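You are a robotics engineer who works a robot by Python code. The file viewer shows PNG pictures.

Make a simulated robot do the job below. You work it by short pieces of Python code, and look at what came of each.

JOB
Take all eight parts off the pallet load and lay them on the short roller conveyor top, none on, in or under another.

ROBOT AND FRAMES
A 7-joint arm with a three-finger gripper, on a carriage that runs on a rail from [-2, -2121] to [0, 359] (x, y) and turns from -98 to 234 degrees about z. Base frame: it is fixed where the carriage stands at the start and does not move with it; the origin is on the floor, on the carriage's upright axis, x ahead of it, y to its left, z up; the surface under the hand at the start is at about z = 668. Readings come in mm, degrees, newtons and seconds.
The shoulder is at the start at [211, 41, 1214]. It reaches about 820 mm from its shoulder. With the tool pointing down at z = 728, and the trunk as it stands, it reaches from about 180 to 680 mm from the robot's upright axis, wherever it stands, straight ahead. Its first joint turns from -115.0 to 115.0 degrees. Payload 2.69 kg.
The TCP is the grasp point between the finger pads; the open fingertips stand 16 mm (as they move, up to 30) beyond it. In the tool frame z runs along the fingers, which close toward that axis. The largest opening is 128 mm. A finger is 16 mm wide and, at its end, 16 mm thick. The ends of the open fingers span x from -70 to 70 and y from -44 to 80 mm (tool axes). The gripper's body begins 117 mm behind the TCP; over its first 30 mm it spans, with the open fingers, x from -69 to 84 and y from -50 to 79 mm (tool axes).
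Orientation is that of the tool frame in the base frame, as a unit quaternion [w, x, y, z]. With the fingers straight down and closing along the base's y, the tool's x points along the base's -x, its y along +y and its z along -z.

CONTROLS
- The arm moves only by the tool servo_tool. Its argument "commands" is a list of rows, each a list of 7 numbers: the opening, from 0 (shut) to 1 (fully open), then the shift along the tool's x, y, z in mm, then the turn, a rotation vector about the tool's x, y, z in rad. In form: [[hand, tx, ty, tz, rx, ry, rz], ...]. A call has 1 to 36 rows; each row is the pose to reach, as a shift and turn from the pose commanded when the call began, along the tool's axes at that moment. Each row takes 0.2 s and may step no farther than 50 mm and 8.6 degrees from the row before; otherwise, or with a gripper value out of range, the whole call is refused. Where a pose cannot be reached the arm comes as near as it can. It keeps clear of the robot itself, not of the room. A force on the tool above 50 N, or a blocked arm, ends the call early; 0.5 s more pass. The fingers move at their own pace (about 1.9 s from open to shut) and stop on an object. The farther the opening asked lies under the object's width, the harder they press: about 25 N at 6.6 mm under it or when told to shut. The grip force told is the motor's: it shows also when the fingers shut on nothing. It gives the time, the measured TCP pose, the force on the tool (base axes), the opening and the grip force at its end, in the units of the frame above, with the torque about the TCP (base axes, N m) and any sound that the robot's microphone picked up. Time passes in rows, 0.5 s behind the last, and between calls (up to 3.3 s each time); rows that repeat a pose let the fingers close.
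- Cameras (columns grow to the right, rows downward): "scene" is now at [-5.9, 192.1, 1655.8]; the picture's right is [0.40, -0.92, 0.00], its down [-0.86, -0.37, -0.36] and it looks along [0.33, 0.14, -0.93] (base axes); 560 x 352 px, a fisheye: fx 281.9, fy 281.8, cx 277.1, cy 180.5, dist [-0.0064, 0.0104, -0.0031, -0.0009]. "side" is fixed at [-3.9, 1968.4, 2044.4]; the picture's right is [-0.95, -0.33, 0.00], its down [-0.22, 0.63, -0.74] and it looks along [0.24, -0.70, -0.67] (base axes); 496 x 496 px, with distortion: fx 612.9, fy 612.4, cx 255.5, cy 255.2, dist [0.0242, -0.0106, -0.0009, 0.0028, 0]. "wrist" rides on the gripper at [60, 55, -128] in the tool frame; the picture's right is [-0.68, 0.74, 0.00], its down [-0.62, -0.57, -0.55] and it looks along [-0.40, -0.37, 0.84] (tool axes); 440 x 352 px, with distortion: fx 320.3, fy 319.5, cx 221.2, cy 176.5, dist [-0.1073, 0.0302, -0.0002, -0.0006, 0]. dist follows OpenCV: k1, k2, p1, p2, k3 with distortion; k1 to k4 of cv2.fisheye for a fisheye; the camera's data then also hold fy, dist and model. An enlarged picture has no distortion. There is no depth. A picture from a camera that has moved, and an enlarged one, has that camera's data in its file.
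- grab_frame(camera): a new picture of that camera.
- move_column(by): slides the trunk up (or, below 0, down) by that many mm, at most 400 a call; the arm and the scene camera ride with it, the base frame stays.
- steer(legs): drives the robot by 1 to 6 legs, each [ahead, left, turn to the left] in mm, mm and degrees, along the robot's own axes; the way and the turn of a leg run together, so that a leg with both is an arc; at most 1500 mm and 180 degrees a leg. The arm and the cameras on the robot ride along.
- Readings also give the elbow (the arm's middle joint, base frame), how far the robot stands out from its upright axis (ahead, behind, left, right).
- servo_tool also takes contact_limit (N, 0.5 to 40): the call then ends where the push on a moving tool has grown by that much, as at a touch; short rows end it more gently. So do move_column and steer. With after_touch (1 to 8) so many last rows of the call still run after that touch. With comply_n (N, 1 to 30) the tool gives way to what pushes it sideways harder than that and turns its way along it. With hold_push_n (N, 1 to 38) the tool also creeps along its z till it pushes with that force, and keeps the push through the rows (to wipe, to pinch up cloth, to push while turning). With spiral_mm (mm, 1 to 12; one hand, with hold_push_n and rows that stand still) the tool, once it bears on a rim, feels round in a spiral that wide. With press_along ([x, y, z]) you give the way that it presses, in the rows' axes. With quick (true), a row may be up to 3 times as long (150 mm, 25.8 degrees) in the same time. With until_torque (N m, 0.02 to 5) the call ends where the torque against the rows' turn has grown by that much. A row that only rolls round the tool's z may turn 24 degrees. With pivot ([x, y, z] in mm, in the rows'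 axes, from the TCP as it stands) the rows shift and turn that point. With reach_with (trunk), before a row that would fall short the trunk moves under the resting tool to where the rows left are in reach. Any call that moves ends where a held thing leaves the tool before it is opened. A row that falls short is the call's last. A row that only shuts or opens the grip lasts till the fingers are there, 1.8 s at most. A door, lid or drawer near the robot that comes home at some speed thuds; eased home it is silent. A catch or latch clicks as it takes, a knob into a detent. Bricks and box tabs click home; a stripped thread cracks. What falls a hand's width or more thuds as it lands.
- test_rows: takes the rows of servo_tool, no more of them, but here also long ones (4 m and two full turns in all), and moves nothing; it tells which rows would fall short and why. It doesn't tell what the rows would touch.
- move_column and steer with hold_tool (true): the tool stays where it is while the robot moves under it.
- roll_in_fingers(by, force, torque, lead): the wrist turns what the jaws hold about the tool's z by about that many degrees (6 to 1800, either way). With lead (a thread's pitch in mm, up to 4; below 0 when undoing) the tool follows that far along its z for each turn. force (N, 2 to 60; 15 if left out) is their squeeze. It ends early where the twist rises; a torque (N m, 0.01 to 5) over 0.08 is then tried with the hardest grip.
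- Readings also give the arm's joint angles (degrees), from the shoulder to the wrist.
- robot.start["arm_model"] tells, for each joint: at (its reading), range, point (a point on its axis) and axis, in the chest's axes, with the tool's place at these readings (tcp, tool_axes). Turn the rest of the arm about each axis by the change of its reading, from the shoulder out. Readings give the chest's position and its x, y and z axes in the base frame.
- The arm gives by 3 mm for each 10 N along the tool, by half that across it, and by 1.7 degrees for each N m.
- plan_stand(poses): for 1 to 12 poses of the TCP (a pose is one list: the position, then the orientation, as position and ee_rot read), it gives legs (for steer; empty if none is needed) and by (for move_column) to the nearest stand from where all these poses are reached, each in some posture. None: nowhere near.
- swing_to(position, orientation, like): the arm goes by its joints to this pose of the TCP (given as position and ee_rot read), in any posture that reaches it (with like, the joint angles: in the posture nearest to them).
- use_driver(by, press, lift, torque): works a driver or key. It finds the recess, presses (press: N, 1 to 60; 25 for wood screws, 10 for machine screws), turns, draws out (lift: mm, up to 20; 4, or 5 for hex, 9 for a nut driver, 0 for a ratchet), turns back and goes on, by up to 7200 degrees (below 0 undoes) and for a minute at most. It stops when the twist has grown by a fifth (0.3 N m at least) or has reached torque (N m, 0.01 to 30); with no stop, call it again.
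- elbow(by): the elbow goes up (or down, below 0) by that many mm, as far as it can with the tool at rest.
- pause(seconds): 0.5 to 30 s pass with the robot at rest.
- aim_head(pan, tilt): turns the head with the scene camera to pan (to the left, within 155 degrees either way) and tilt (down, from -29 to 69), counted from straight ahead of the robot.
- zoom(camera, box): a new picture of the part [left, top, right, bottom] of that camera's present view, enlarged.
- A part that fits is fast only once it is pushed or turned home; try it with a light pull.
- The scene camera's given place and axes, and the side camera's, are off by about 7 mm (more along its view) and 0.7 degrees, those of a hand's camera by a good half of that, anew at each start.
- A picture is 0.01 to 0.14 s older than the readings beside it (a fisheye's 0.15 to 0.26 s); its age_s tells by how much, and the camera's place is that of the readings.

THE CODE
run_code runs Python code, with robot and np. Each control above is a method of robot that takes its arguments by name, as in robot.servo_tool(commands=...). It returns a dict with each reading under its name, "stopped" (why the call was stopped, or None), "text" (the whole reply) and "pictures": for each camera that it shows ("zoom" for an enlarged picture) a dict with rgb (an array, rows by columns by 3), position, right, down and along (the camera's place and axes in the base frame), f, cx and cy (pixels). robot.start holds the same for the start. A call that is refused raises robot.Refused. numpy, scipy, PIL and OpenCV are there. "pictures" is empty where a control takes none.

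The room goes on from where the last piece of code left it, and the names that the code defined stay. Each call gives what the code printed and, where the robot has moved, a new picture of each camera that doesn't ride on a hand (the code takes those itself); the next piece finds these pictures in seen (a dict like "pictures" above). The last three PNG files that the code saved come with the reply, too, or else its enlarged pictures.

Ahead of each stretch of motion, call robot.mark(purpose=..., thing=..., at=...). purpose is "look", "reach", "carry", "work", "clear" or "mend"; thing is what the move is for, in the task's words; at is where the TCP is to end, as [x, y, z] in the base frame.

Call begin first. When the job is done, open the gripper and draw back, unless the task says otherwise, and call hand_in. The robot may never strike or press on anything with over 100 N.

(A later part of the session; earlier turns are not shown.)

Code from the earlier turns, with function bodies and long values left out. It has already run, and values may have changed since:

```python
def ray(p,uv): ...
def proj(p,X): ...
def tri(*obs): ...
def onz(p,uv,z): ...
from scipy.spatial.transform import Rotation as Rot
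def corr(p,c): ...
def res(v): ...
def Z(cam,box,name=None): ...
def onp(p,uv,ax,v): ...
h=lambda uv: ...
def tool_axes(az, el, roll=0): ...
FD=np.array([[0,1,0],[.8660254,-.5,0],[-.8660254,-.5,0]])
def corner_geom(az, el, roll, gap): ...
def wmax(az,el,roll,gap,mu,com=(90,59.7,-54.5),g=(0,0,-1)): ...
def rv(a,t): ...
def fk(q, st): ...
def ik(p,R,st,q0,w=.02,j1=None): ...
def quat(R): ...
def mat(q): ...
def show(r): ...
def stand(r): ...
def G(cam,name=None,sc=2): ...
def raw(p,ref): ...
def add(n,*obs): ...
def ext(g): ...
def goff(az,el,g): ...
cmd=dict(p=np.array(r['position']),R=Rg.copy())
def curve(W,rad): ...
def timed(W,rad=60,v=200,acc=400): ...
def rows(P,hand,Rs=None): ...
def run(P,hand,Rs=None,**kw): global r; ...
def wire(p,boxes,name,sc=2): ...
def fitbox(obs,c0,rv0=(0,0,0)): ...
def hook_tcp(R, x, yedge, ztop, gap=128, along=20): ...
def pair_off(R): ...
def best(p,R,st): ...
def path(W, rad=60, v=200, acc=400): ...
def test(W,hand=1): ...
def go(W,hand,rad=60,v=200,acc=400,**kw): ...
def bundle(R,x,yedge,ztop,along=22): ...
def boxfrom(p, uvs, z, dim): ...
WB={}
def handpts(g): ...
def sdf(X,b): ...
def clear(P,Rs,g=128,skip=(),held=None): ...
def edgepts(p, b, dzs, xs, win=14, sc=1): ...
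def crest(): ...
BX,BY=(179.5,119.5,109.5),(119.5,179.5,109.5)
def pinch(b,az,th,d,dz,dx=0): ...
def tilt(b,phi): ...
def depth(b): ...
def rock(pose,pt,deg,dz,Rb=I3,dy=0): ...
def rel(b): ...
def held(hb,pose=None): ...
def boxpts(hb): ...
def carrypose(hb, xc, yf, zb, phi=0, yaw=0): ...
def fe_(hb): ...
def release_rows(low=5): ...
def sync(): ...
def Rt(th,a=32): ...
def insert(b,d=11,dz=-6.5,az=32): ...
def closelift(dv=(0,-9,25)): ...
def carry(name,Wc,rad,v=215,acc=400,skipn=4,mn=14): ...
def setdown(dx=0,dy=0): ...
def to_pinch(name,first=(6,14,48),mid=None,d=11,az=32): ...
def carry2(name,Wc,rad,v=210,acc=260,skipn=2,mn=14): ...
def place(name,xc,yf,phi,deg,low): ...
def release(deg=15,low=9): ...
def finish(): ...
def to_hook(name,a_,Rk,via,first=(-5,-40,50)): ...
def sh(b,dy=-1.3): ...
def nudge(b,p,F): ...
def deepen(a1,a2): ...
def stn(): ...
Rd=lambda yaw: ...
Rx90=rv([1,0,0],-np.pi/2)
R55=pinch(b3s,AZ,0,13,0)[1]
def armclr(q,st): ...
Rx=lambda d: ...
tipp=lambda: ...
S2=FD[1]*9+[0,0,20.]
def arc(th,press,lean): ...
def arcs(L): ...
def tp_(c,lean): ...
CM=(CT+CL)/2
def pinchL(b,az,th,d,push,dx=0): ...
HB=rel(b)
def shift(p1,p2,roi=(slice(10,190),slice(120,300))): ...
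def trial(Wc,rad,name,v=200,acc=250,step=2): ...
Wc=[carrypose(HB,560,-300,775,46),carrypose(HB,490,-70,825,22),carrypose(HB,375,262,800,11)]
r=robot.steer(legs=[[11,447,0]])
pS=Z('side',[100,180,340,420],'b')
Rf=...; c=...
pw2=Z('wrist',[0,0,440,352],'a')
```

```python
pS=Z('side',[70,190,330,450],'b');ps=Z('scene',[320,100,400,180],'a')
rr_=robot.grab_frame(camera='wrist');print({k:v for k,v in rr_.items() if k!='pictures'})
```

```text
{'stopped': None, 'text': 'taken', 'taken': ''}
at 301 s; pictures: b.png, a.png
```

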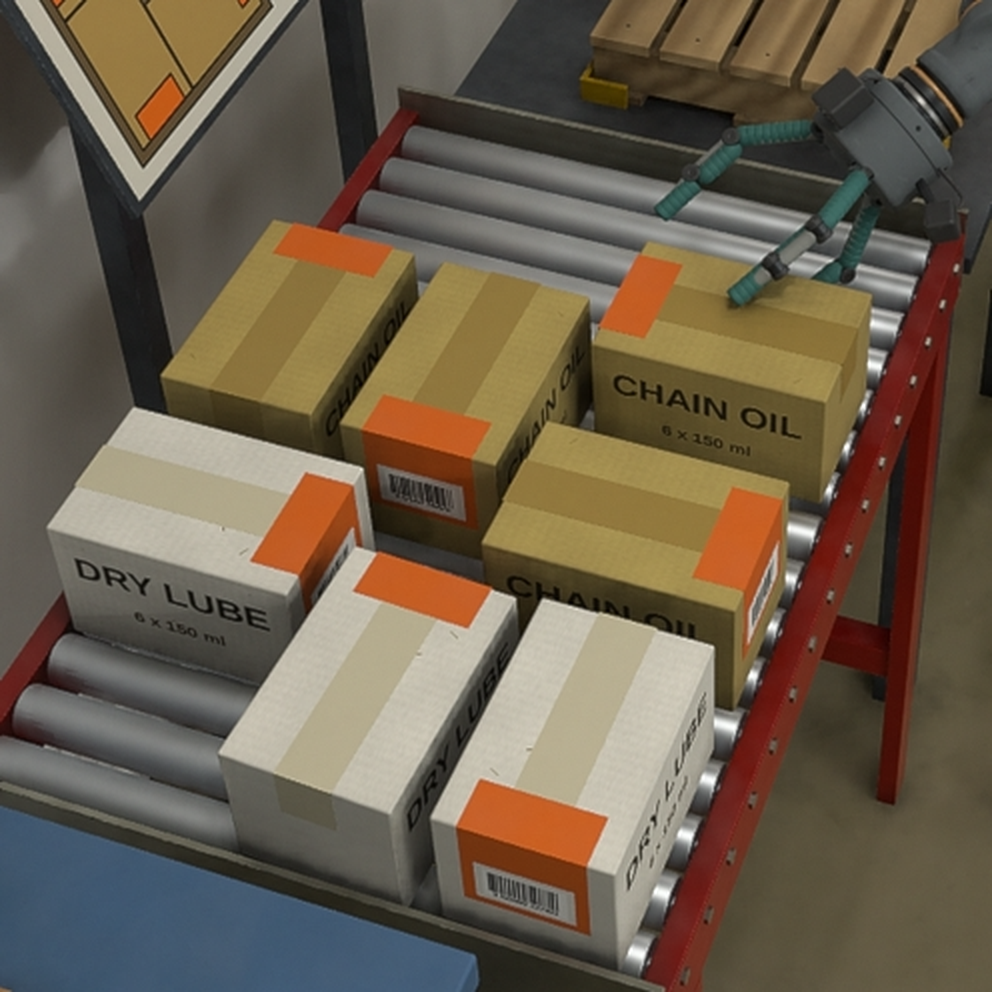

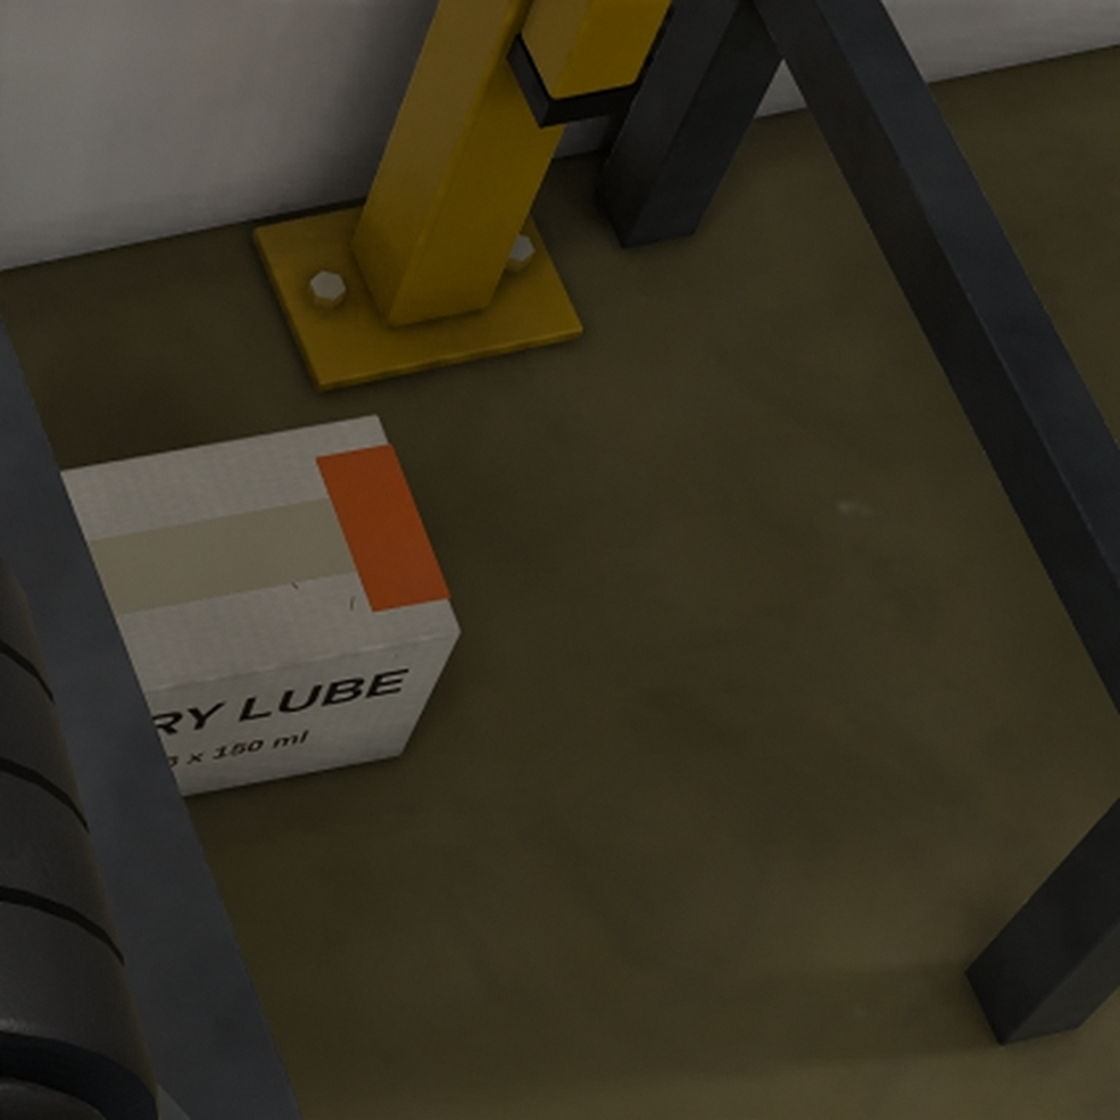

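```python
WB['B3']=boxfrom(pS,{'+-':(648,240),'--':(871,292),'-+':(824,402),'++':(592,343)},847.5,BX)
WB['B1']=boxfrom(pS,{'+-':(273,220),'--':(415,253),'-+':(311,414),'++':(161,375)},847.5,BY)
WB['B4']=boxfrom(pS,{'+-':(443,262),'--':(590,296),'-+':(496,464),'++':(341,423)},847.5,BY)
Qz=rv([0,0,1],np.radians(88.4));PV=np.array([685.5,-329.7,0])
RT=lambda lam:Qz@Rx(lam)@R55
S1=FD[0]*9+[0,0,20.]
Wr=[(cmd['p']+[0,-25,50],cmd['R']),(np.array([470,430,915.]),Rot.from_rotvec(.45*Rot.from_matrix(RT(-25)@cmd['R'].T).as_rotvec()).as_matrix()@cmd['R']),(np.array([560,150,870.]),RT(-25))]
trial(Wr,[30,150],None,v=235,acc=450)
def chain(poses,st,q):
    for p_,R_ in poses:
        q,e=ik(p_,R_,st,q);print(p_.round(),q.round(),round(e,1),fk(q,st)[2][[3,5]].round().tolist(),armclr(q,st))
    return q
Rb4=Qz@Rx90;b4s=(PV+[0,0,119.5]+Rb4@[-89.75,0,109.5],BX,Rb4)
stF=(-396,1.3,573)
q=chain([(np.array([560,-295,470.]),RT(-25))]+[(PV+Qz@c-RT(l)@S1,RT(l)) for c,l in [([0,40,300],-20),([0,-8,118],-18),([0,90,85],-28),([0,150,130],-25)]]+[pinch(b4s,55,11,-60,0),pinch(b4s,55,0,12,0)],stF,np.array([20,-20,20,110,-20,-50,-10.]))
```

```text
[284.2 726.7 847.5] yaw -0.6 res 1.0
[626.7 795.9 847.5] yaw -0.2 res 0.7
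[483.1 798.1 847.5] yaw -0.3 res 0.9
23
B3:7 B3:30 B3:46 B3:50 B3:62 plate0:66 plate0:65 plate0:68 plate0:83 plate0:105 pallet:111 pallet:108 pallet:111 pallet:113 pallet:114 pallet:110 pallet:102 pallet:94 pallet:86 pallet:79 pallet:73 pallet:70 pallet:68
[-24. -60.  49.  95.  72. -43.  12.] 0.0 [234. 519. 965.] plate0:155
[-21. -62.  40. 102.  73. -41.   8.] 0.0 [ 239.  490. 1006.] pallet:185
[-13. -67.  34. 111.  63. -39.   5.] 0.0 [ 261.  436. 1020.] pallet:182
[ -5. -71.  27. 120.  50. -36.   1.] 0.0 [ 288.  373. 1036.] pallet:180
[  4. -72.  20. 127.  35. -30.  -4.] 0.0 [ 315.  313. 1053.] pallet:180
[ 13. -73.  16. 130.  16. -25.  -5.] 0.0 [ 342.  256. 1067.] pallet:181
[ 21. -72.  13. 132. -12. -21.   2.] 0.0 [ 367.  201. 1076.] pallet:186
[ 27. -67.  11. 133. -41. -22.  12.] 0.0 [ 392.  150. 1079.] pallet:191
[ 31. -61.  11. 133. -62. -26.  15.] 0.0 [ 414.  101. 1079.] pallet:196
[ 36. -56.  13. 131. -78. -30.  13.] 0.0 [ 435.   54. 1079.] pallet:202
[ 40. -51.  15. 128. -89. -34.   7.] 0.0 [ 452.   10. 1079.] pallet:208
[ 42. -50.  16. 126. -92. -35.   4.] 0.0 [ 459.   -8. 1078.] pallet:211
every row is in reach
[ 560. -295.  470.] [ 25. -24.  11. 133. -92. -40.  -1.] 0.0 [[295.0, -456.0, 848.0], [459.0, -453.0, 678.0]] table2:92
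[ 646. -336.  320.] [ 26. -19.  49. 108. -87. -43. -14.] 0.0 [[440.0, -483.0, 737.0], [563.0, -495.0, 536.0]] table2:44
[ 695. -338.  138.] [ 21. -13.  86.  70. -91. -44. -10.] 0.0 [[495.0, -481.0, 556.0], [619.0, -496.0, 357.0]] leg2:67
[ 593. -335.  105.] [ 20.  -8.  89. 102. -40. -58. -71.] 0.0 [[492.0, -494.0, 543.0], [481.0, -492.0, 308.0]] leg2:54
[ 534. -333.  150.] [ 20.  -7.  80. 123. -33. -63. -79.] 0.0 [[492.0, -503.0, 586.0], [433.0, -491.0, 358.0]] leg2:45
[ 625. -299.  217.] [ 15.  -9.  66. 101. -86. -41. -15.] 0.0 [[488.0, -452.0, 660.0], [577.0, -458.0, 442.0]] leg2:96
[ 631. -299.  135.] [  12.   -6.   85.   72. -109.  -49.   19.] 0.0 [[502.0, -449.0, 564.0], [627.0, -460.0, 364.0]] leg2:99
at 301 s; pictures: scene, side
```

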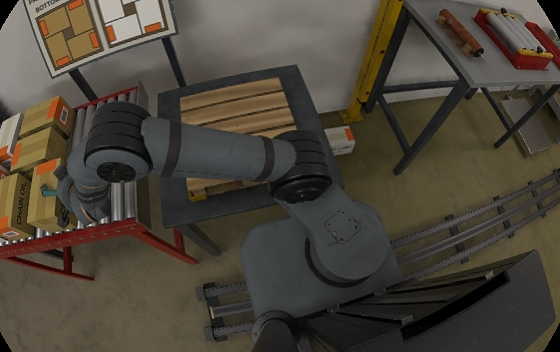

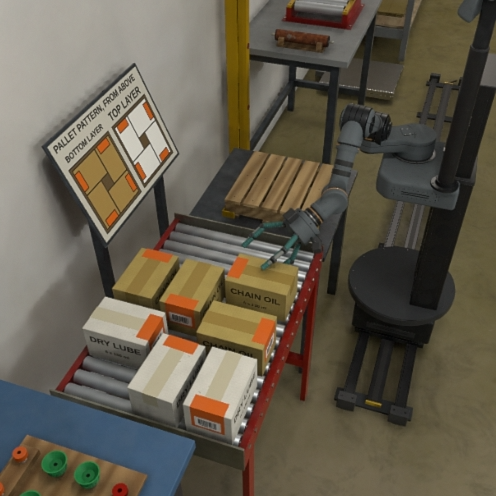

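```python
Wr[1]=(np.array([470,390,915.]),Wr[1][1]);Wr[2]=(np.array([560,70,870.]),RT(-25))
robot.mark(purpose='clear',thing='part set on the conveyor',at=[560,70,870])
go(Wr,1,rad=[30,150],v=235,acc=450);assert not r['stopped'] and r['joint angles'][5]<0
robot.mark(purpose='mend',thing='white part that fell to the floor',at=[560,-290,470])
r=robot.steer(legs=[[-8,-360,0]]);show(r);sync();print(r['elbow'])
q=np.array(r['joint angles']);st=stn();print([armclr(q,(st[0],st[1],st[2]-d)) for d in range(0,401,50)])
m=clear([cmd['p']-[0,0,d] for d in range(0,401,50)],[cmd['R']]*9)
```

```text
{'t': 306.9, 'stopped': None, 'position': [562.7, 70.1, 878.7], 'ee_rot': [-0.351, 0.835, -0.422, 0.038], 'force': [-0.1, 0.3, 0.3], 'wrist_torque': [0.02, 0.02, -0.02], 'finger_gap': 128.1, 'gripper_force': 0.0, 'joint angles': [51.1, -47.0, 17.1, 120.9, -102.2, -44.9, 9.8], 'chest position': [0.5, 46.6, 973.4]}
   ["joints allow a turn about the tool's z of: [170.0, -210.0]"]
  off [2.7 0.1 8.7] [-0.7  0.2 -0.1]
{'t': 309.5, 'stopped': None, 'position': [562.2, -283.3, 877.9], 'ee_rot': [-0.352, 0.835, -0.421, 0.038], 'force': [-0.4, 0.8, -0.1], 'wrist_torque': [-0.02, -0.01, -0.02], 'finger_gap': 128.1, 'gripper_force': 0.1, 'joint angles': [51.1, -47.0, 17.0, 120.9, -102.3, -44.9, 9.8], 'chest position': [-1.6, -308.0, 972.9]}
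[280.1, -432.8, 1239.1]
['roll2:203', 'table2:173', 'table2:138', 'table2:111', 'table2:96', 'table2:94', 'table2:94', 'table2:101', 'table2:110']
table2:153 table2:141 table2:133 table2:106 table2:91 table2:89 table2:89 table2:96 table2:118
at 310 s; pictures: scene, side
```

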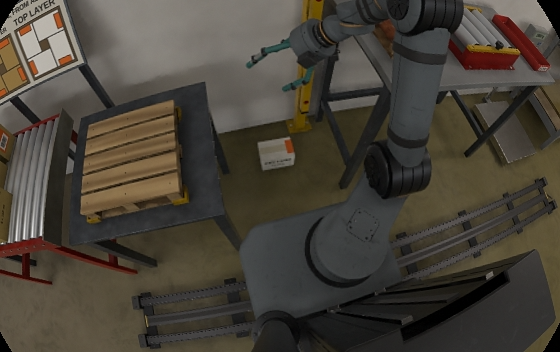

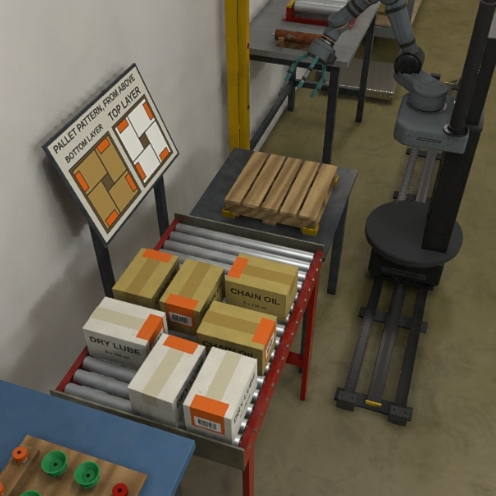

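```python
r=robot.move_column(by=-400);show(r);sync()
ps=Z('scene',[225,85,305,165],'a')
tc=PV+Qz@[0,-8,117.5+2]-RT(-18)@S1
Wd=[(tc+[-35,25,110],RT(-20)),(tc+[0,0,9],RT(-18))]
trial(Wd,[60],None,v=200,acc=350)
```

```text
{'t': 314.8, 'stopped': None, 'position': [561.7, -283.6, 478.7], 'ee_rot': [-0.351, 0.835, -0.421, 0.039], 'force': [-0.5, 1.0, -1.3], 'wrist_torque': [0.01, 0.02, 0.02], 'finger_gap': 128.1, 'gripper_force': 0.0, 'joint angles': [51.3, -47.3, 17.1, 120.8, -102.3, -44.8, 10.0], 'chest position': [0.2, -307.5, 572.8]}
12
leg2:120 leg2:118 leg2:113 leg2:108 leg2:103 leg2:99 leg2:97 leg2:96 T4:70 T4:45 T4:31 T4:23
[  51.  -47.   18.  121. -102.  -44.    9.] 0.0 [ 464. -440.  682.] table2:110
[ 52. -47.  29. 117. -95. -43.  -1.] 0.0 [ 490. -447.  633.] table2:101
[ 52. -46.  45. 107. -90. -42.  -9.] 0.0 [ 526. -457.  563.] table2:77
[ 49. -41.  60.  95. -90. -43. -10.] 0.0 [ 562. -467.  494.] table2:95
[ 43. -32.  75.  78. -95. -46.  -6.] 0.0 [ 595. -482.  424.] leg2:89
[  38.  -23.   87.   62. -102.  -49.    2.] 0.0 [ 617. -495.  374.] leg2:87
every row is in reach
at 315 s; pictures: scene, side, a.png
```

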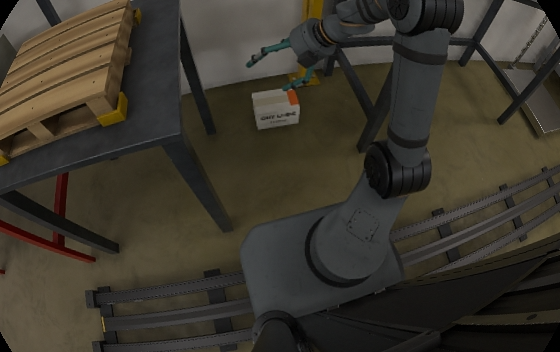

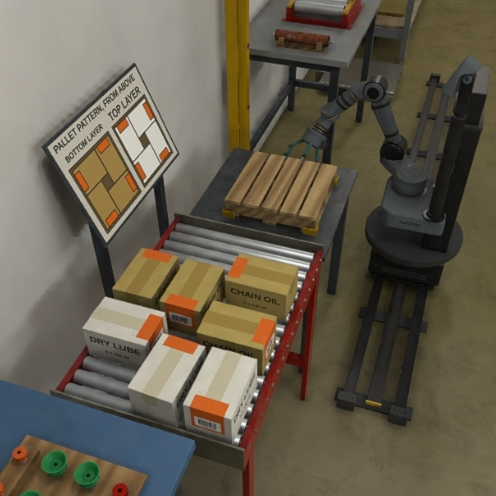

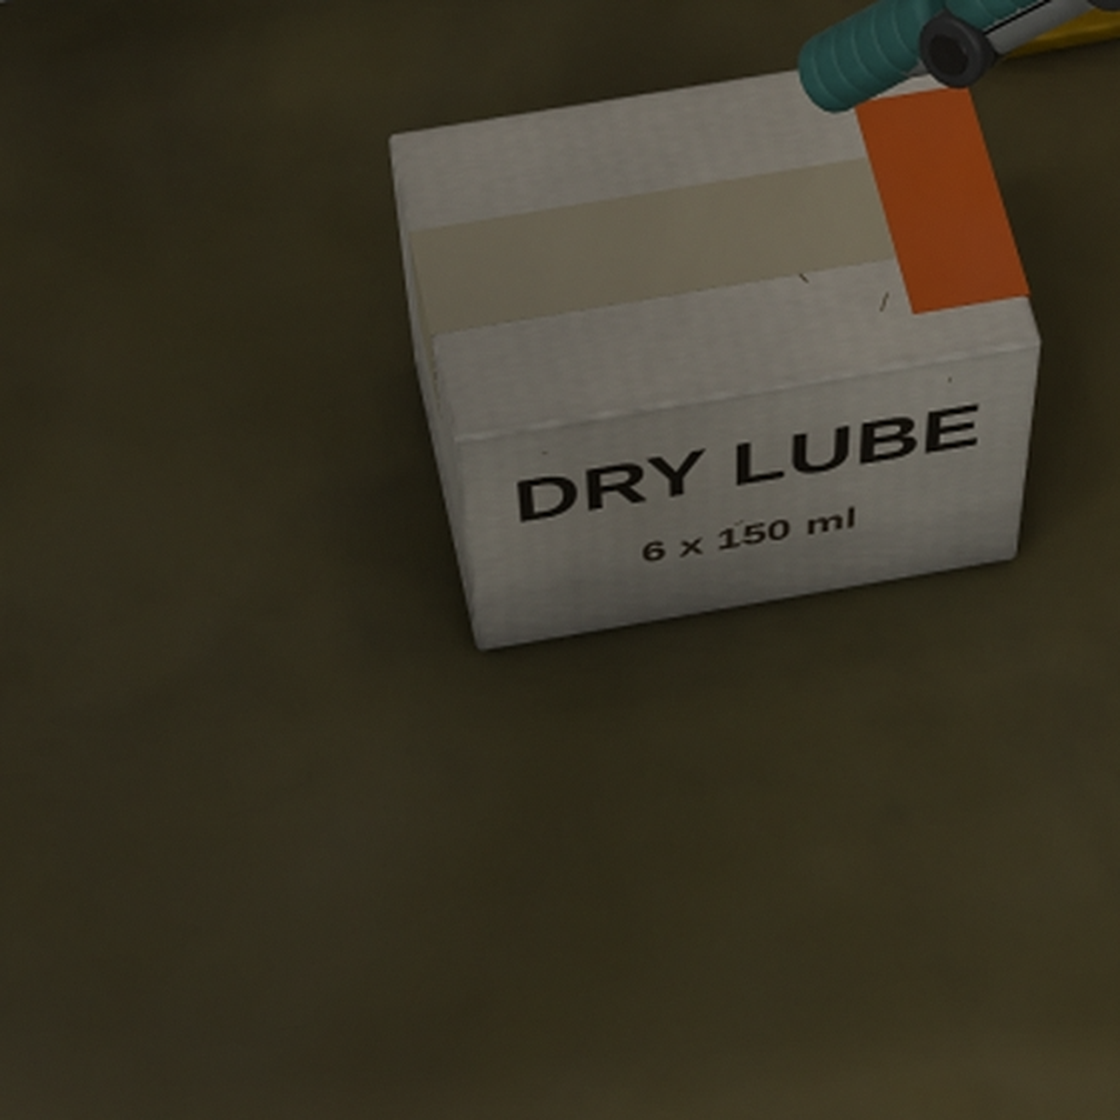

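```python
boxfrom(ps,{'--':(1041,342),'-+':(457,440),'++':(390,135)},109.5,BY)
robot.mark(purpose='mend',thing='white part on the floor, to roll it onto its side',at=tc.round().tolist())
go(Wd,0,rad=[60],v=200,acc=350);print(r['elbow'],armclr(np.array(r['joint angles']),stn()))
tip1=lambda:np.array(r['position'])+mat(r['ee_rot'])@S1
print(tip1().round(1))
pw=Z('wrist',[0,0,440,352],'a')
```

```text
[ 685.6 -420.4  109.5] yaw -1.9 res 0.1
{'t': 317.6, 'stopped': None, 'position': [694.0, -336.9, 148.7], 'ee_rot': [-0.333, 0.834, -0.439, -0.013], 'force': [-0.1, -0.4, -0.1], 'wrist_torque': [-0.01, 0.04, -0.02], 'finger_gap': 2.3, 'gripper_force': 24.5, 'joint angles': [34.4, -19.1, 88.3, 60.1, -102.6, -50.2, 2.0], 'chest position': [0.3, -307.5, 572.9]}
   ["joints allow a turn about the tool's z of: [170.0, -220.0]"]
  off [-0.8  0.8 -0.2] [-0.  -0.3  0.3]
[468.9, -458.5, 546.8] leg2:89
[ 692.7 -329.1  128.2]
at 318 s; pictures: scene, side, a.png
```

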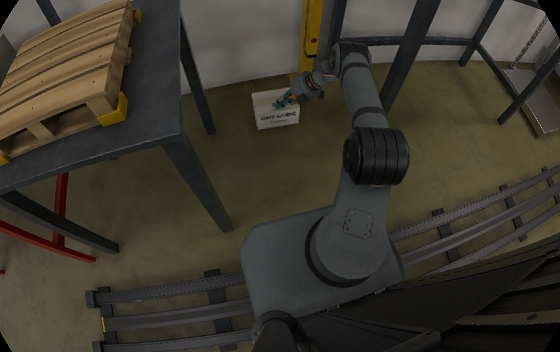

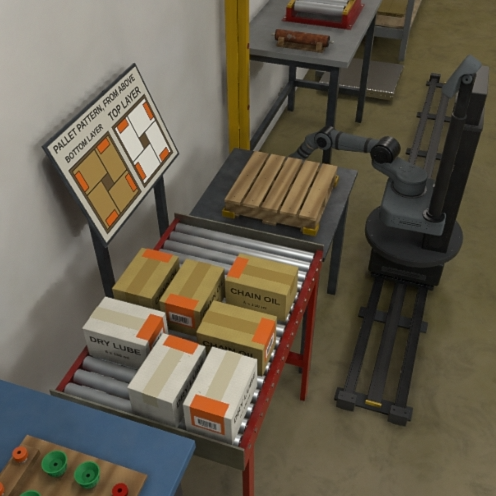

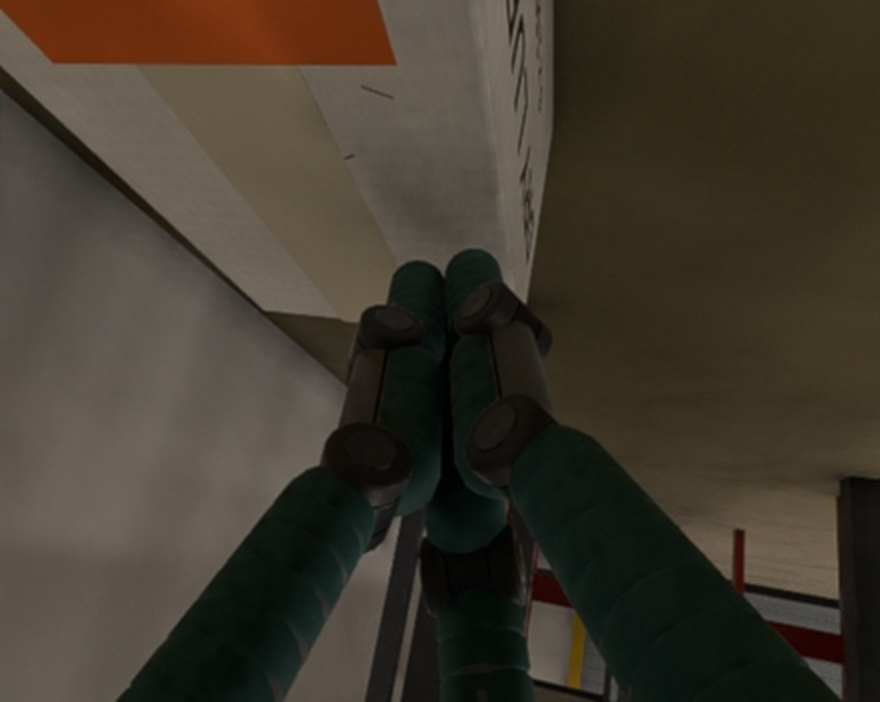

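```python
E=[onz(pw,h(uv),110) for uv in [(472,30),(503,220)]];print(np.round(E,1),[onz(pw,h(uv),110).round(1) for uv in [(0,66),(264,311)]],onz(pw,h((551,145)),0).round(1))
xe=E[1][0]+(PV[1]-E[1][1])*.03;print(xe);assert abs(xe-686)<4
PV[0]=xe
tc=PV+Qz@[0,-10,117.5+2]-RT(-18)@S1
run([tc+[0,0,z] for z in (6,3,1,-1,-3,-5,-7)],0,[RT(-18)]*7,contact_limit=5);print(tip1().round(1))
pw=Z('wrist',[0,0,440,352],'a')
```

```text
[[ 685.6 -396.1  110. ]
 [ 686.6 -334.3  110. ]] [array([ 803.7, -390.3,  110. ]), array([ 808.1, -248.4,  110. ])] [ 690.8 -232.5    0. ]
686.738
{'t': 319.1, 'stopped': "stopped in row 5: the force on the tool changed by as much as was asked; the commanded pose now lies on the row's line, as far along as the tool got", 'position': [698.1, -336.8, 140.2], 'ee_rot': [-0.333, 0.834, -0.439, -0.013], 'force': [0.2, 0.2, 0.7], 'wrist_torque': [0.04, 0.01, 0.01], 'finger_gap': 2.3, 'gripper_force': 25.0, 'joint angles': [33.1, -17.5, 90.7, 56.5, -103.8, -51.1, 3.8], 'chest position': [0.2, -307.5, 572.9]}
   ["joints allow a turn about the tool's z of: [170.0, -210.0]", "stopped in row 5: the force on the tool changed by as much as was asked; the commanded pose now lies on the row's line, as far along as the tool got"]
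[ 696.8 -329.   119.7]
at 319 s; pictures: scene, side, a.png
```

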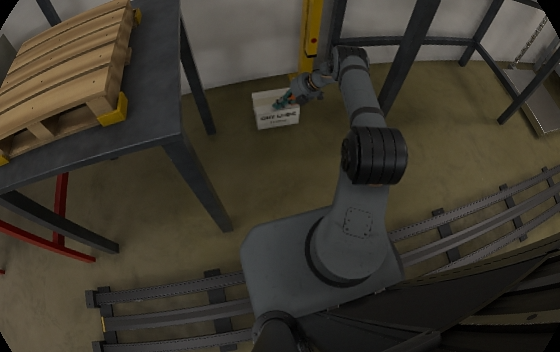

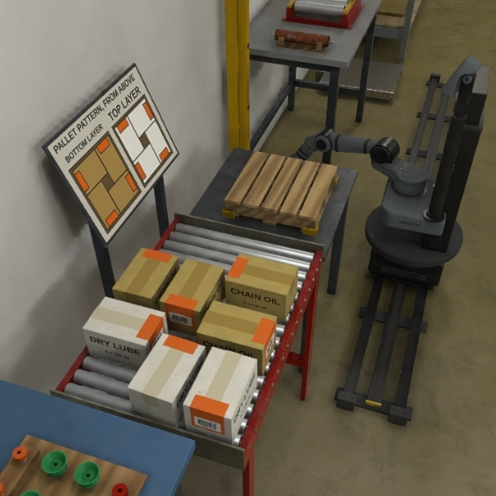

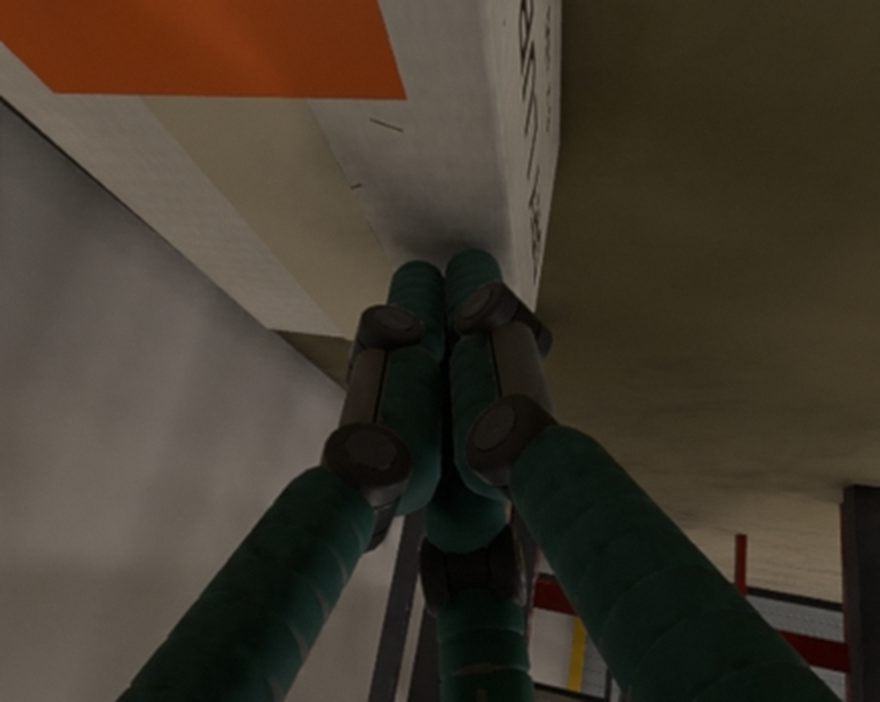

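```python
t1=tip1();cmd['R']=RT(-18)
def arc4(th,press,lam):
    t=np.radians(th);rho=lam+th;a=10+8*np.radians(rho+18)+(15.6 if rho>0 else 0)
    c=t1+Qz@(np.array([-.12*press,10-a*np.cos(t)+117.5*np.sin(t),a*np.sin(t)+117.5*np.cos(t)-117.5])-press*np.array([0,np.sin(t)*.5,np.cos(t*.5)]))
    R=RT(lam);return c-R@(S2 if rho>0 else S1),R
def arcs4(L):
    W=[arc4(*l) for l in L];run([p for p,_ in W],0,[R for _,R in W]);print(tip1().round(1),r['elbow'],armclr(np.array(r['joint angles']),stn()))
arcs4([(0,4,-18),(0,9,-18),(.3,12.5,-18),(1.5,12.5,-18.3),(3.5,12.5,-19),(6,12.5,-20),(9,12,-21),(12,11.5,-22),(14,11,-23)])
pw=Z('wrist',[0,0,440,352],'a')
```

```text
{'t': 321.3, 'stopped': None, 'position': [676.0, -337.8, 137.2], 'ee_rot': [-0.356, 0.833, -0.424, 0.026], 'force': [1.0, 3.4, 23.8], 'wrist_torque': [0.25, -0.1, -0.01], 'finger_gap': 2.3, 'gripper_force': 25.1, 'joint angles': [41.6, -27.3, 88.0, 69.9, -85.6, -46.1, -21.2], 'chest position': [-1.7, -307.4, 574.1]}
   ["joints allow a turn about the tool's z of: [190.0, -210.0]"]
  off [ 5.8 -0.4  8.6] [ 0.4 -0.8  0.1]
[ 676.7 -329.9  116.8] [460.3, -469.6, 549.1] leg2:78
at 321 s; pictures: scene, side, a.png
```

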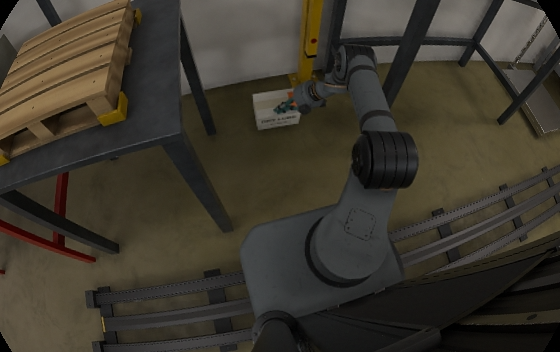

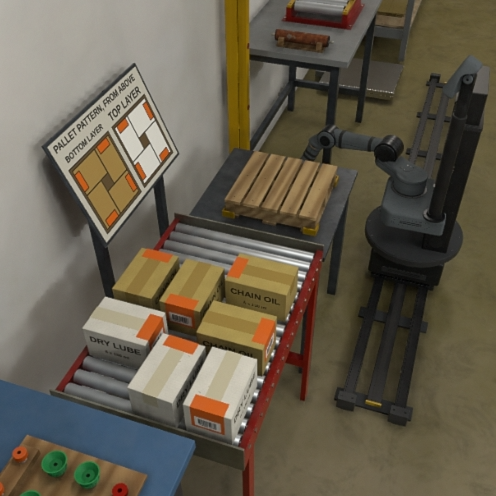

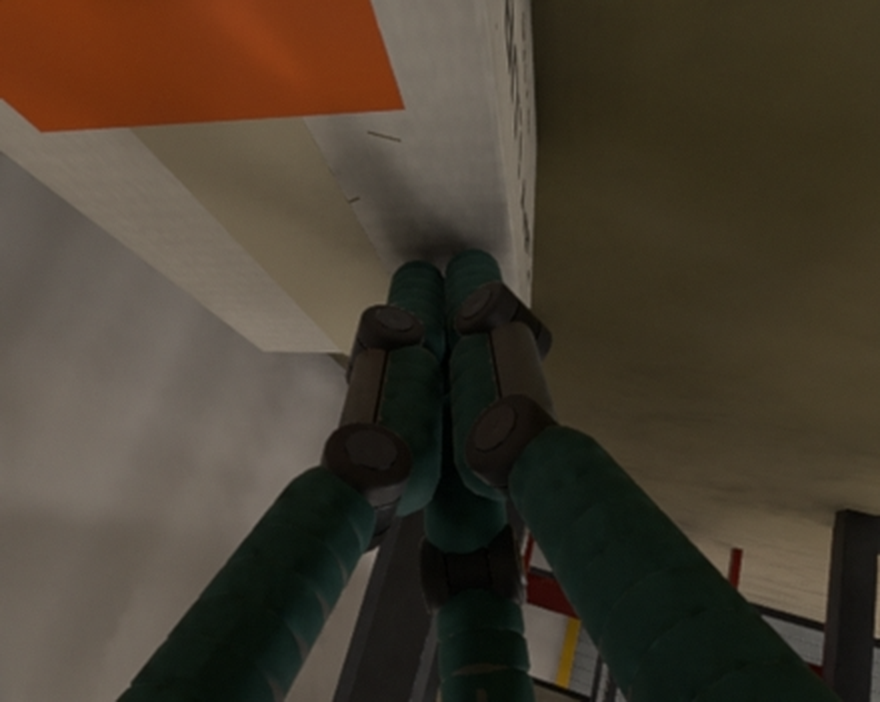

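```python
arcs4([(16,10.5,-24),(20,9.5,-26),(25,8.5,-28),(30,7,-29),(35,5.5,-29),(40,4.5,-29),(45,3.5,-28),(50,3,-27),(54,3,-26),(57,3,-25),(58,3,-25)])
ps=Z('scene',[230,70,330,170],'a')
```

```text
{'t': 323.7, 'stopped': None, 'position': [586.6, -334.9, 105.1], 'ee_rot': [-0.36, 0.833, -0.418, 0.036], 'force': [-5.3, 0.3, 5.5], 'wrist_torque': [0.03, -0.04, 0.06], 'finger_gap': 2.3, 'gripper_force': 24.7, 'joint angles': [54.1, -41.9, 89.2, 87.2, -59.5, -47.8, -51.5], 'chest position': [-0.7, -307.9, 573.0]}
   ["joints allow a turn about the tool's z of: [230.0, -200.0]"]
  off [-3.9 -0.7  1.6] [ 0.3 -0.2  0.3]
[ 587.8 -327.    84.7] [436.7, -485.4, 542.7] leg2:67
at 324 s; pictures: scene, side, a.png
```

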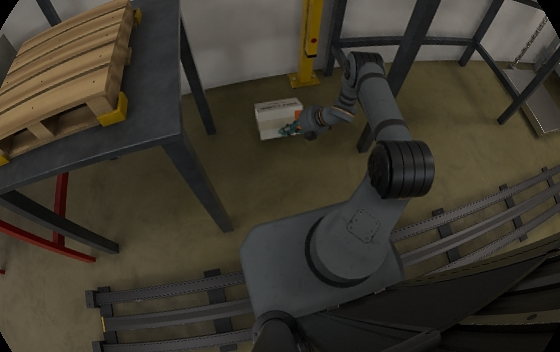

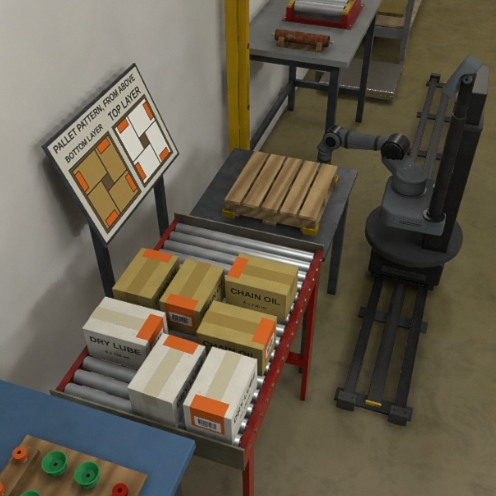

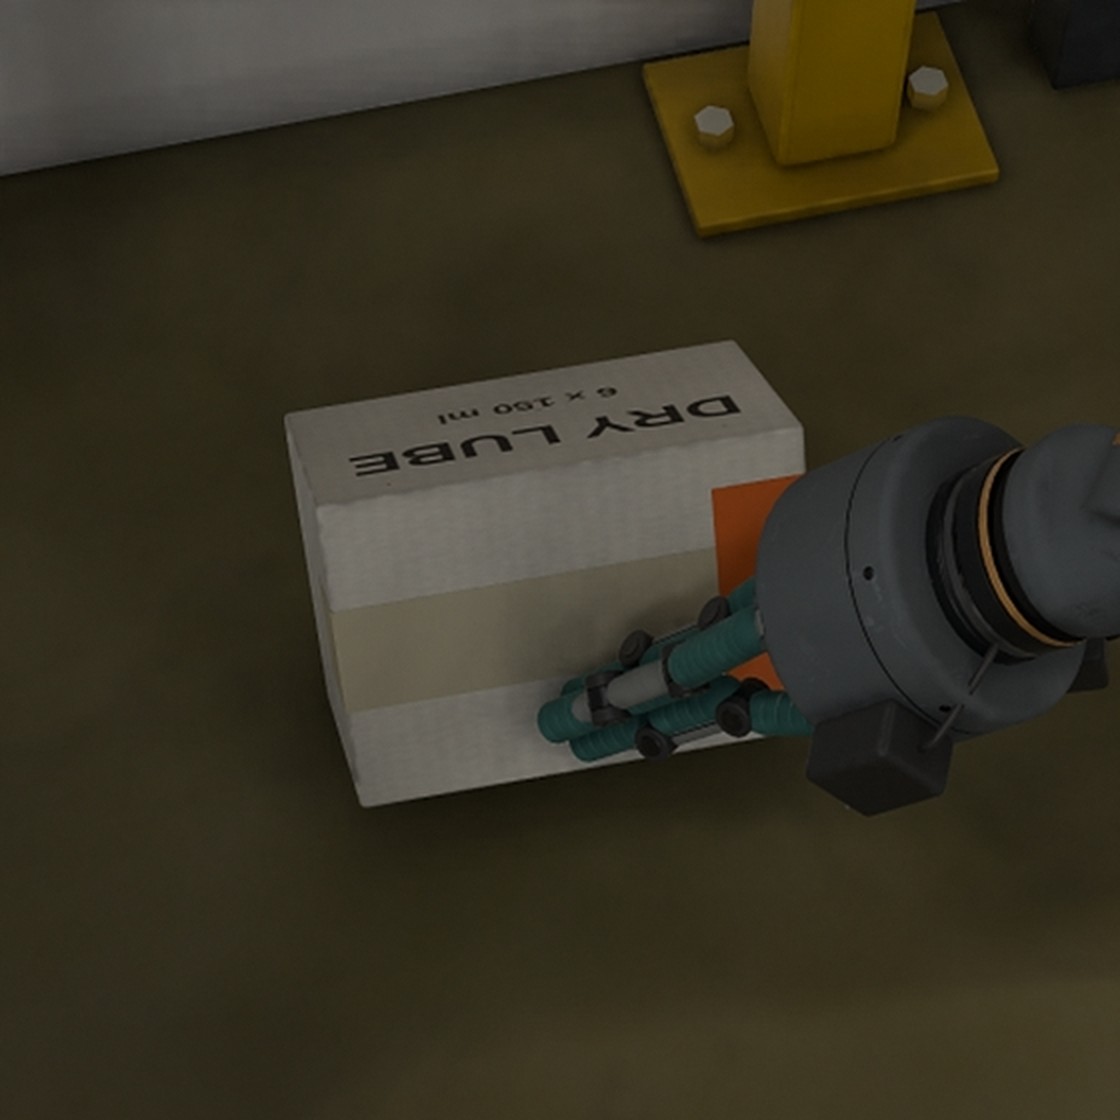

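```python
tq=lambda c,l:(np.array(c,float)-RT(l)@S2,RT(l))
W=[tq([574,-327,91],-20),tq([558,-325,108],-16),tq([562,-322,175],-13),(np.array([628,-352,180.])-RT(-11)@CM,RT(-11))]
trial(W,[12,20,25],None,v=80,acc=250,step=4)
P,Rs=path(W,rad=[12,20,25],v=80,acc=250)
tz=np.array([(p+R@S2)[2] for p,R in zip(P,Rs)]);hd=np.maximum.accumulate((tz>160)*1.);print(len(P),hd)
run(P,hd,Rs);print(r['elbow'],armclr(np.array(r['joint angles']),stn()))
pw=Z('wrist',[0,0,440,352],'a');ps=Z('scene',[230,80,330,180],'b')
```

```text
15
T4:22 T4:33 T4:43 T4:53 T4:60 T4:65 T4:68 leg2:70 leg2:71 leg2:72 leg2:72 T4:72 T4:71 T4:72 T4:73
[ 54. -42.  89.  88. -60. -47. -51.] 0.0 [ 487. -492.  313.] leg2:67
[ 54. -41.  83.  96. -66. -44. -45.] 0.0 [ 478. -492.  340.] leg2:66
[ 52. -39.  71. 104. -76. -43. -34.] 0.0 [ 493. -489.  402.] leg2:71
[ 43. -30.  70.  93. -95. -44. -10.] 0.0 [ 554. -487.  428.] leg2:81
every row is in reach
15 [0. 0. 0. 0. 0. 0. 0. 0. 1. 1. 1. 1. 1. 1. 1.]
{'t': 327.2, 'stopped': None, 'position': [622.8, -328.7, 207.9], 'ee_rot': [-0.306, 0.831, -0.459, -0.067], 'force': [-0.1, 0.0, -0.2], 'wrist_torque': [0.02, -0.03, -0.03], 'finger_gap': 127.7, 'gripper_force': 0.1, 'joint angles': [38.8, -24.8, 70.5, 87.8, -101.1, -47.0, -1.8], 'chest position': [-0.5, -307.9, 573.0]}
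   ["joints allow a turn about the tool's z of: [170.0, -230.0]"]
  off [-0.7 -1.8  1.2] [ 0.  -0.   0.3]
[458.1, -462.4, 637.4] leg2:86
at 327 s; pictures: scene, side, a.png, b.png
```

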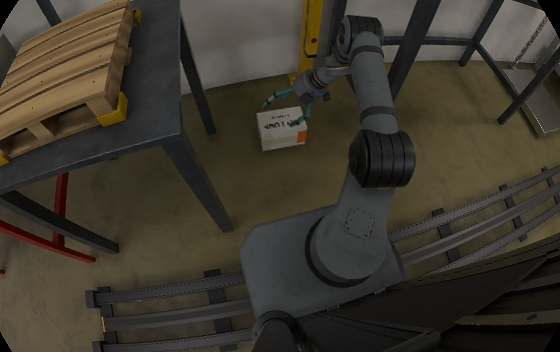

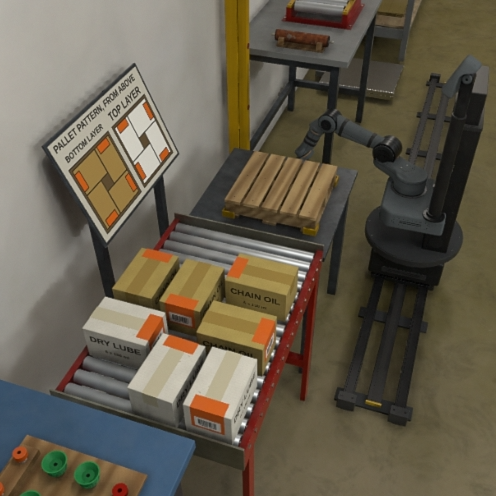

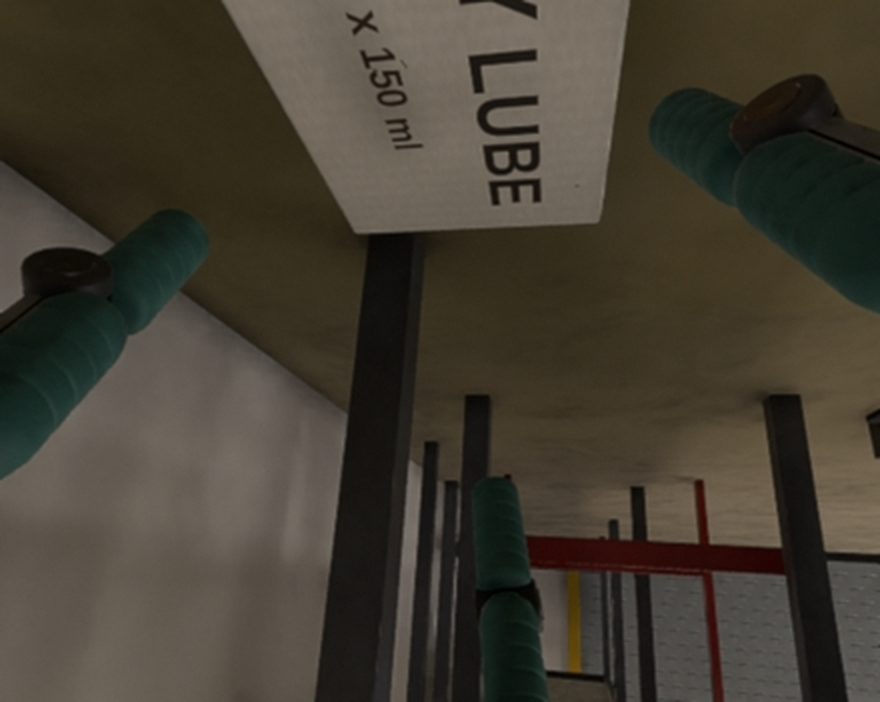

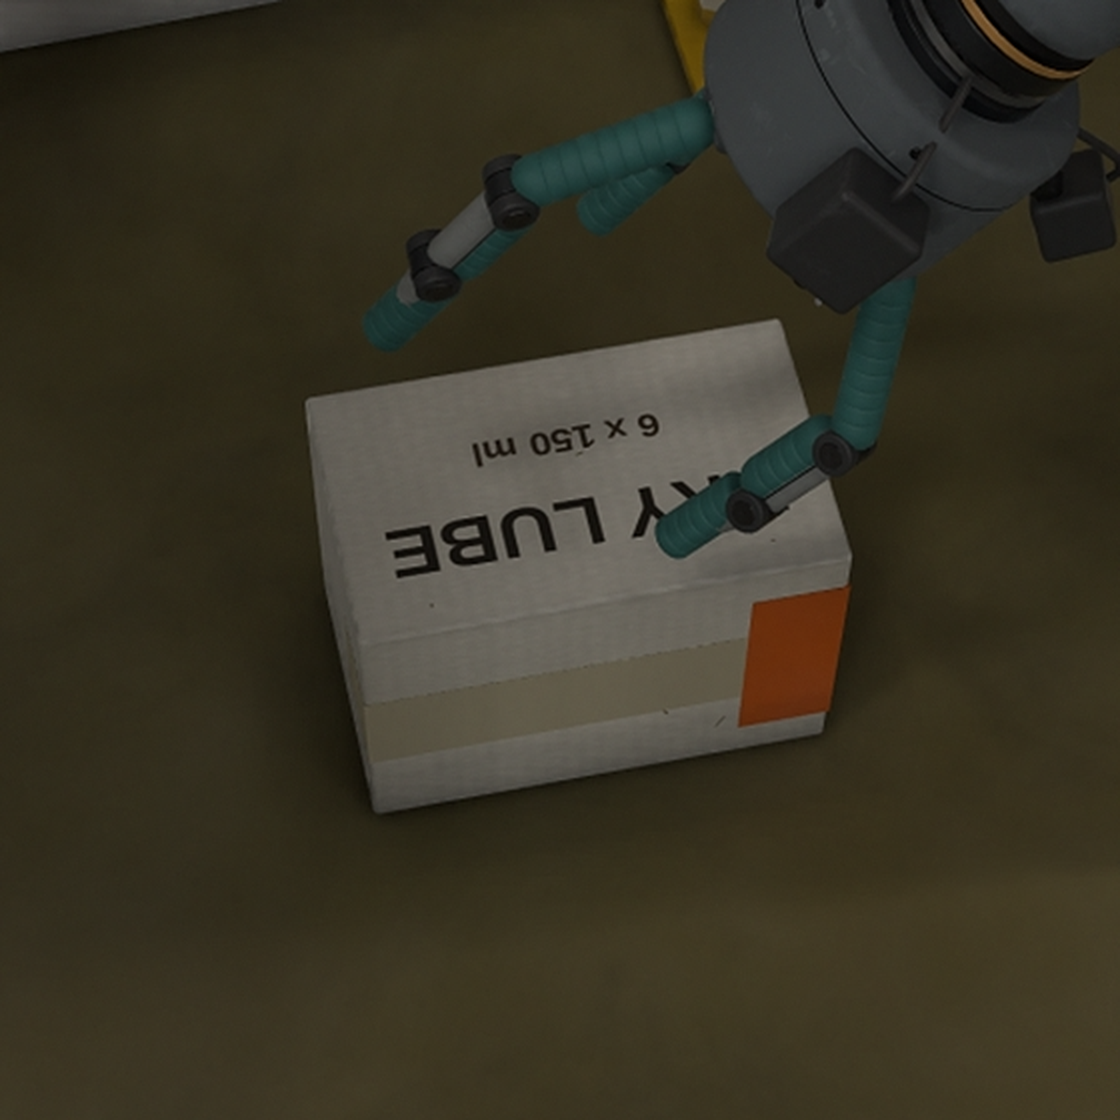

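```python
print([onz(pw,h(uv),119.5).round(1).tolist() for uv in [(222,0),(354,235),(599,222),(629,0)]])
bb=boxfrom(ps,{'--':(853,558),'-+':(360,643),'++':(305,399),'+-':(779,318)},119.5,(109.5,179.5,119.5));print(bb[0]+bb[2]@[54.75,89.75,0])
```

```text
[[683.8, -364.3, 119.5], [688.4, -244.0, 119.5], [578.8, -243.5, 119.5], [575.5, -347.9, 119.5]]
[ 576.2 -416.7  119.5] yaw -1.8 res 0.4
[ 633.7 -328.7  119.5]
at 327 s; pictures: none, as the robot has not moved
```

```python
Rb=rv([0,0,1],np.radians(88.1))@Rx90
b=(np.array([631.,-331,119.5])+Rb@[-89.75,0,54.75],BX,Rb);WB['T4']=b
pin=lambda th,d,pu:pinch(b,55,th,d,-pu,-4)
robot.mark(purpose='mend',thing='white part on the floor, to grip it',at=pin(0,13,0)[0].round().tolist())
P,Rs=path([pin(11,-22,-5),pin(11,9,-4)],rad=15,v=90,acc=250);clear(P,Rs)
W2=[pin(*a) for a in [(10.5,9,-.5),(9.5,9,2.5),(7.5,9,3),(5.5,9.5,3),(3.5,11,3),(1.5,13,2.5),(0,15.5,1.5),(0,18,1)]]
run(np.r_[P,[p for p,_ in W2]],1,Rs+[R for _,R in W2]);crest();depth(b)
pw=Z('wrist',[0,0,440,352]);wire(pw,[b],'a')
```

```text
T4:36 T4:27 T4:15 T4:5 T4:4 T4:3
{'t': 330.4, 'stopped': None, 'position': [633.8, -306.4, 132.9], 'ee_rot': [-0.261, 0.82, -0.489, -0.145], 'force': [-1.0, 1.1, 11.7], 'wrist_torque': [-0.19, 0.04, 0.02], 'finger_gap': 128.5, 'gripper_force': 1.5, 'joint angles': [27.0, -13.3, 88.8, 60.2, -117.2, -57.6, 27.3], 'chest position': [-1.0, -307.9, 573.0]}
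   ["joints allow a turn about the tool's z of: [140.0, -240.0]"]
  off [ 1.3 -0.3  4.2] [-0.3 -0.1  0.3]
crests [ 578.7 -329.9  105.7] [ 687.5 -333.   105.9]
depths [89.1 13.8 -2.5] [  89.6   13.6 -111.3]
at 330 s; pictures: scene, side, a.png
```

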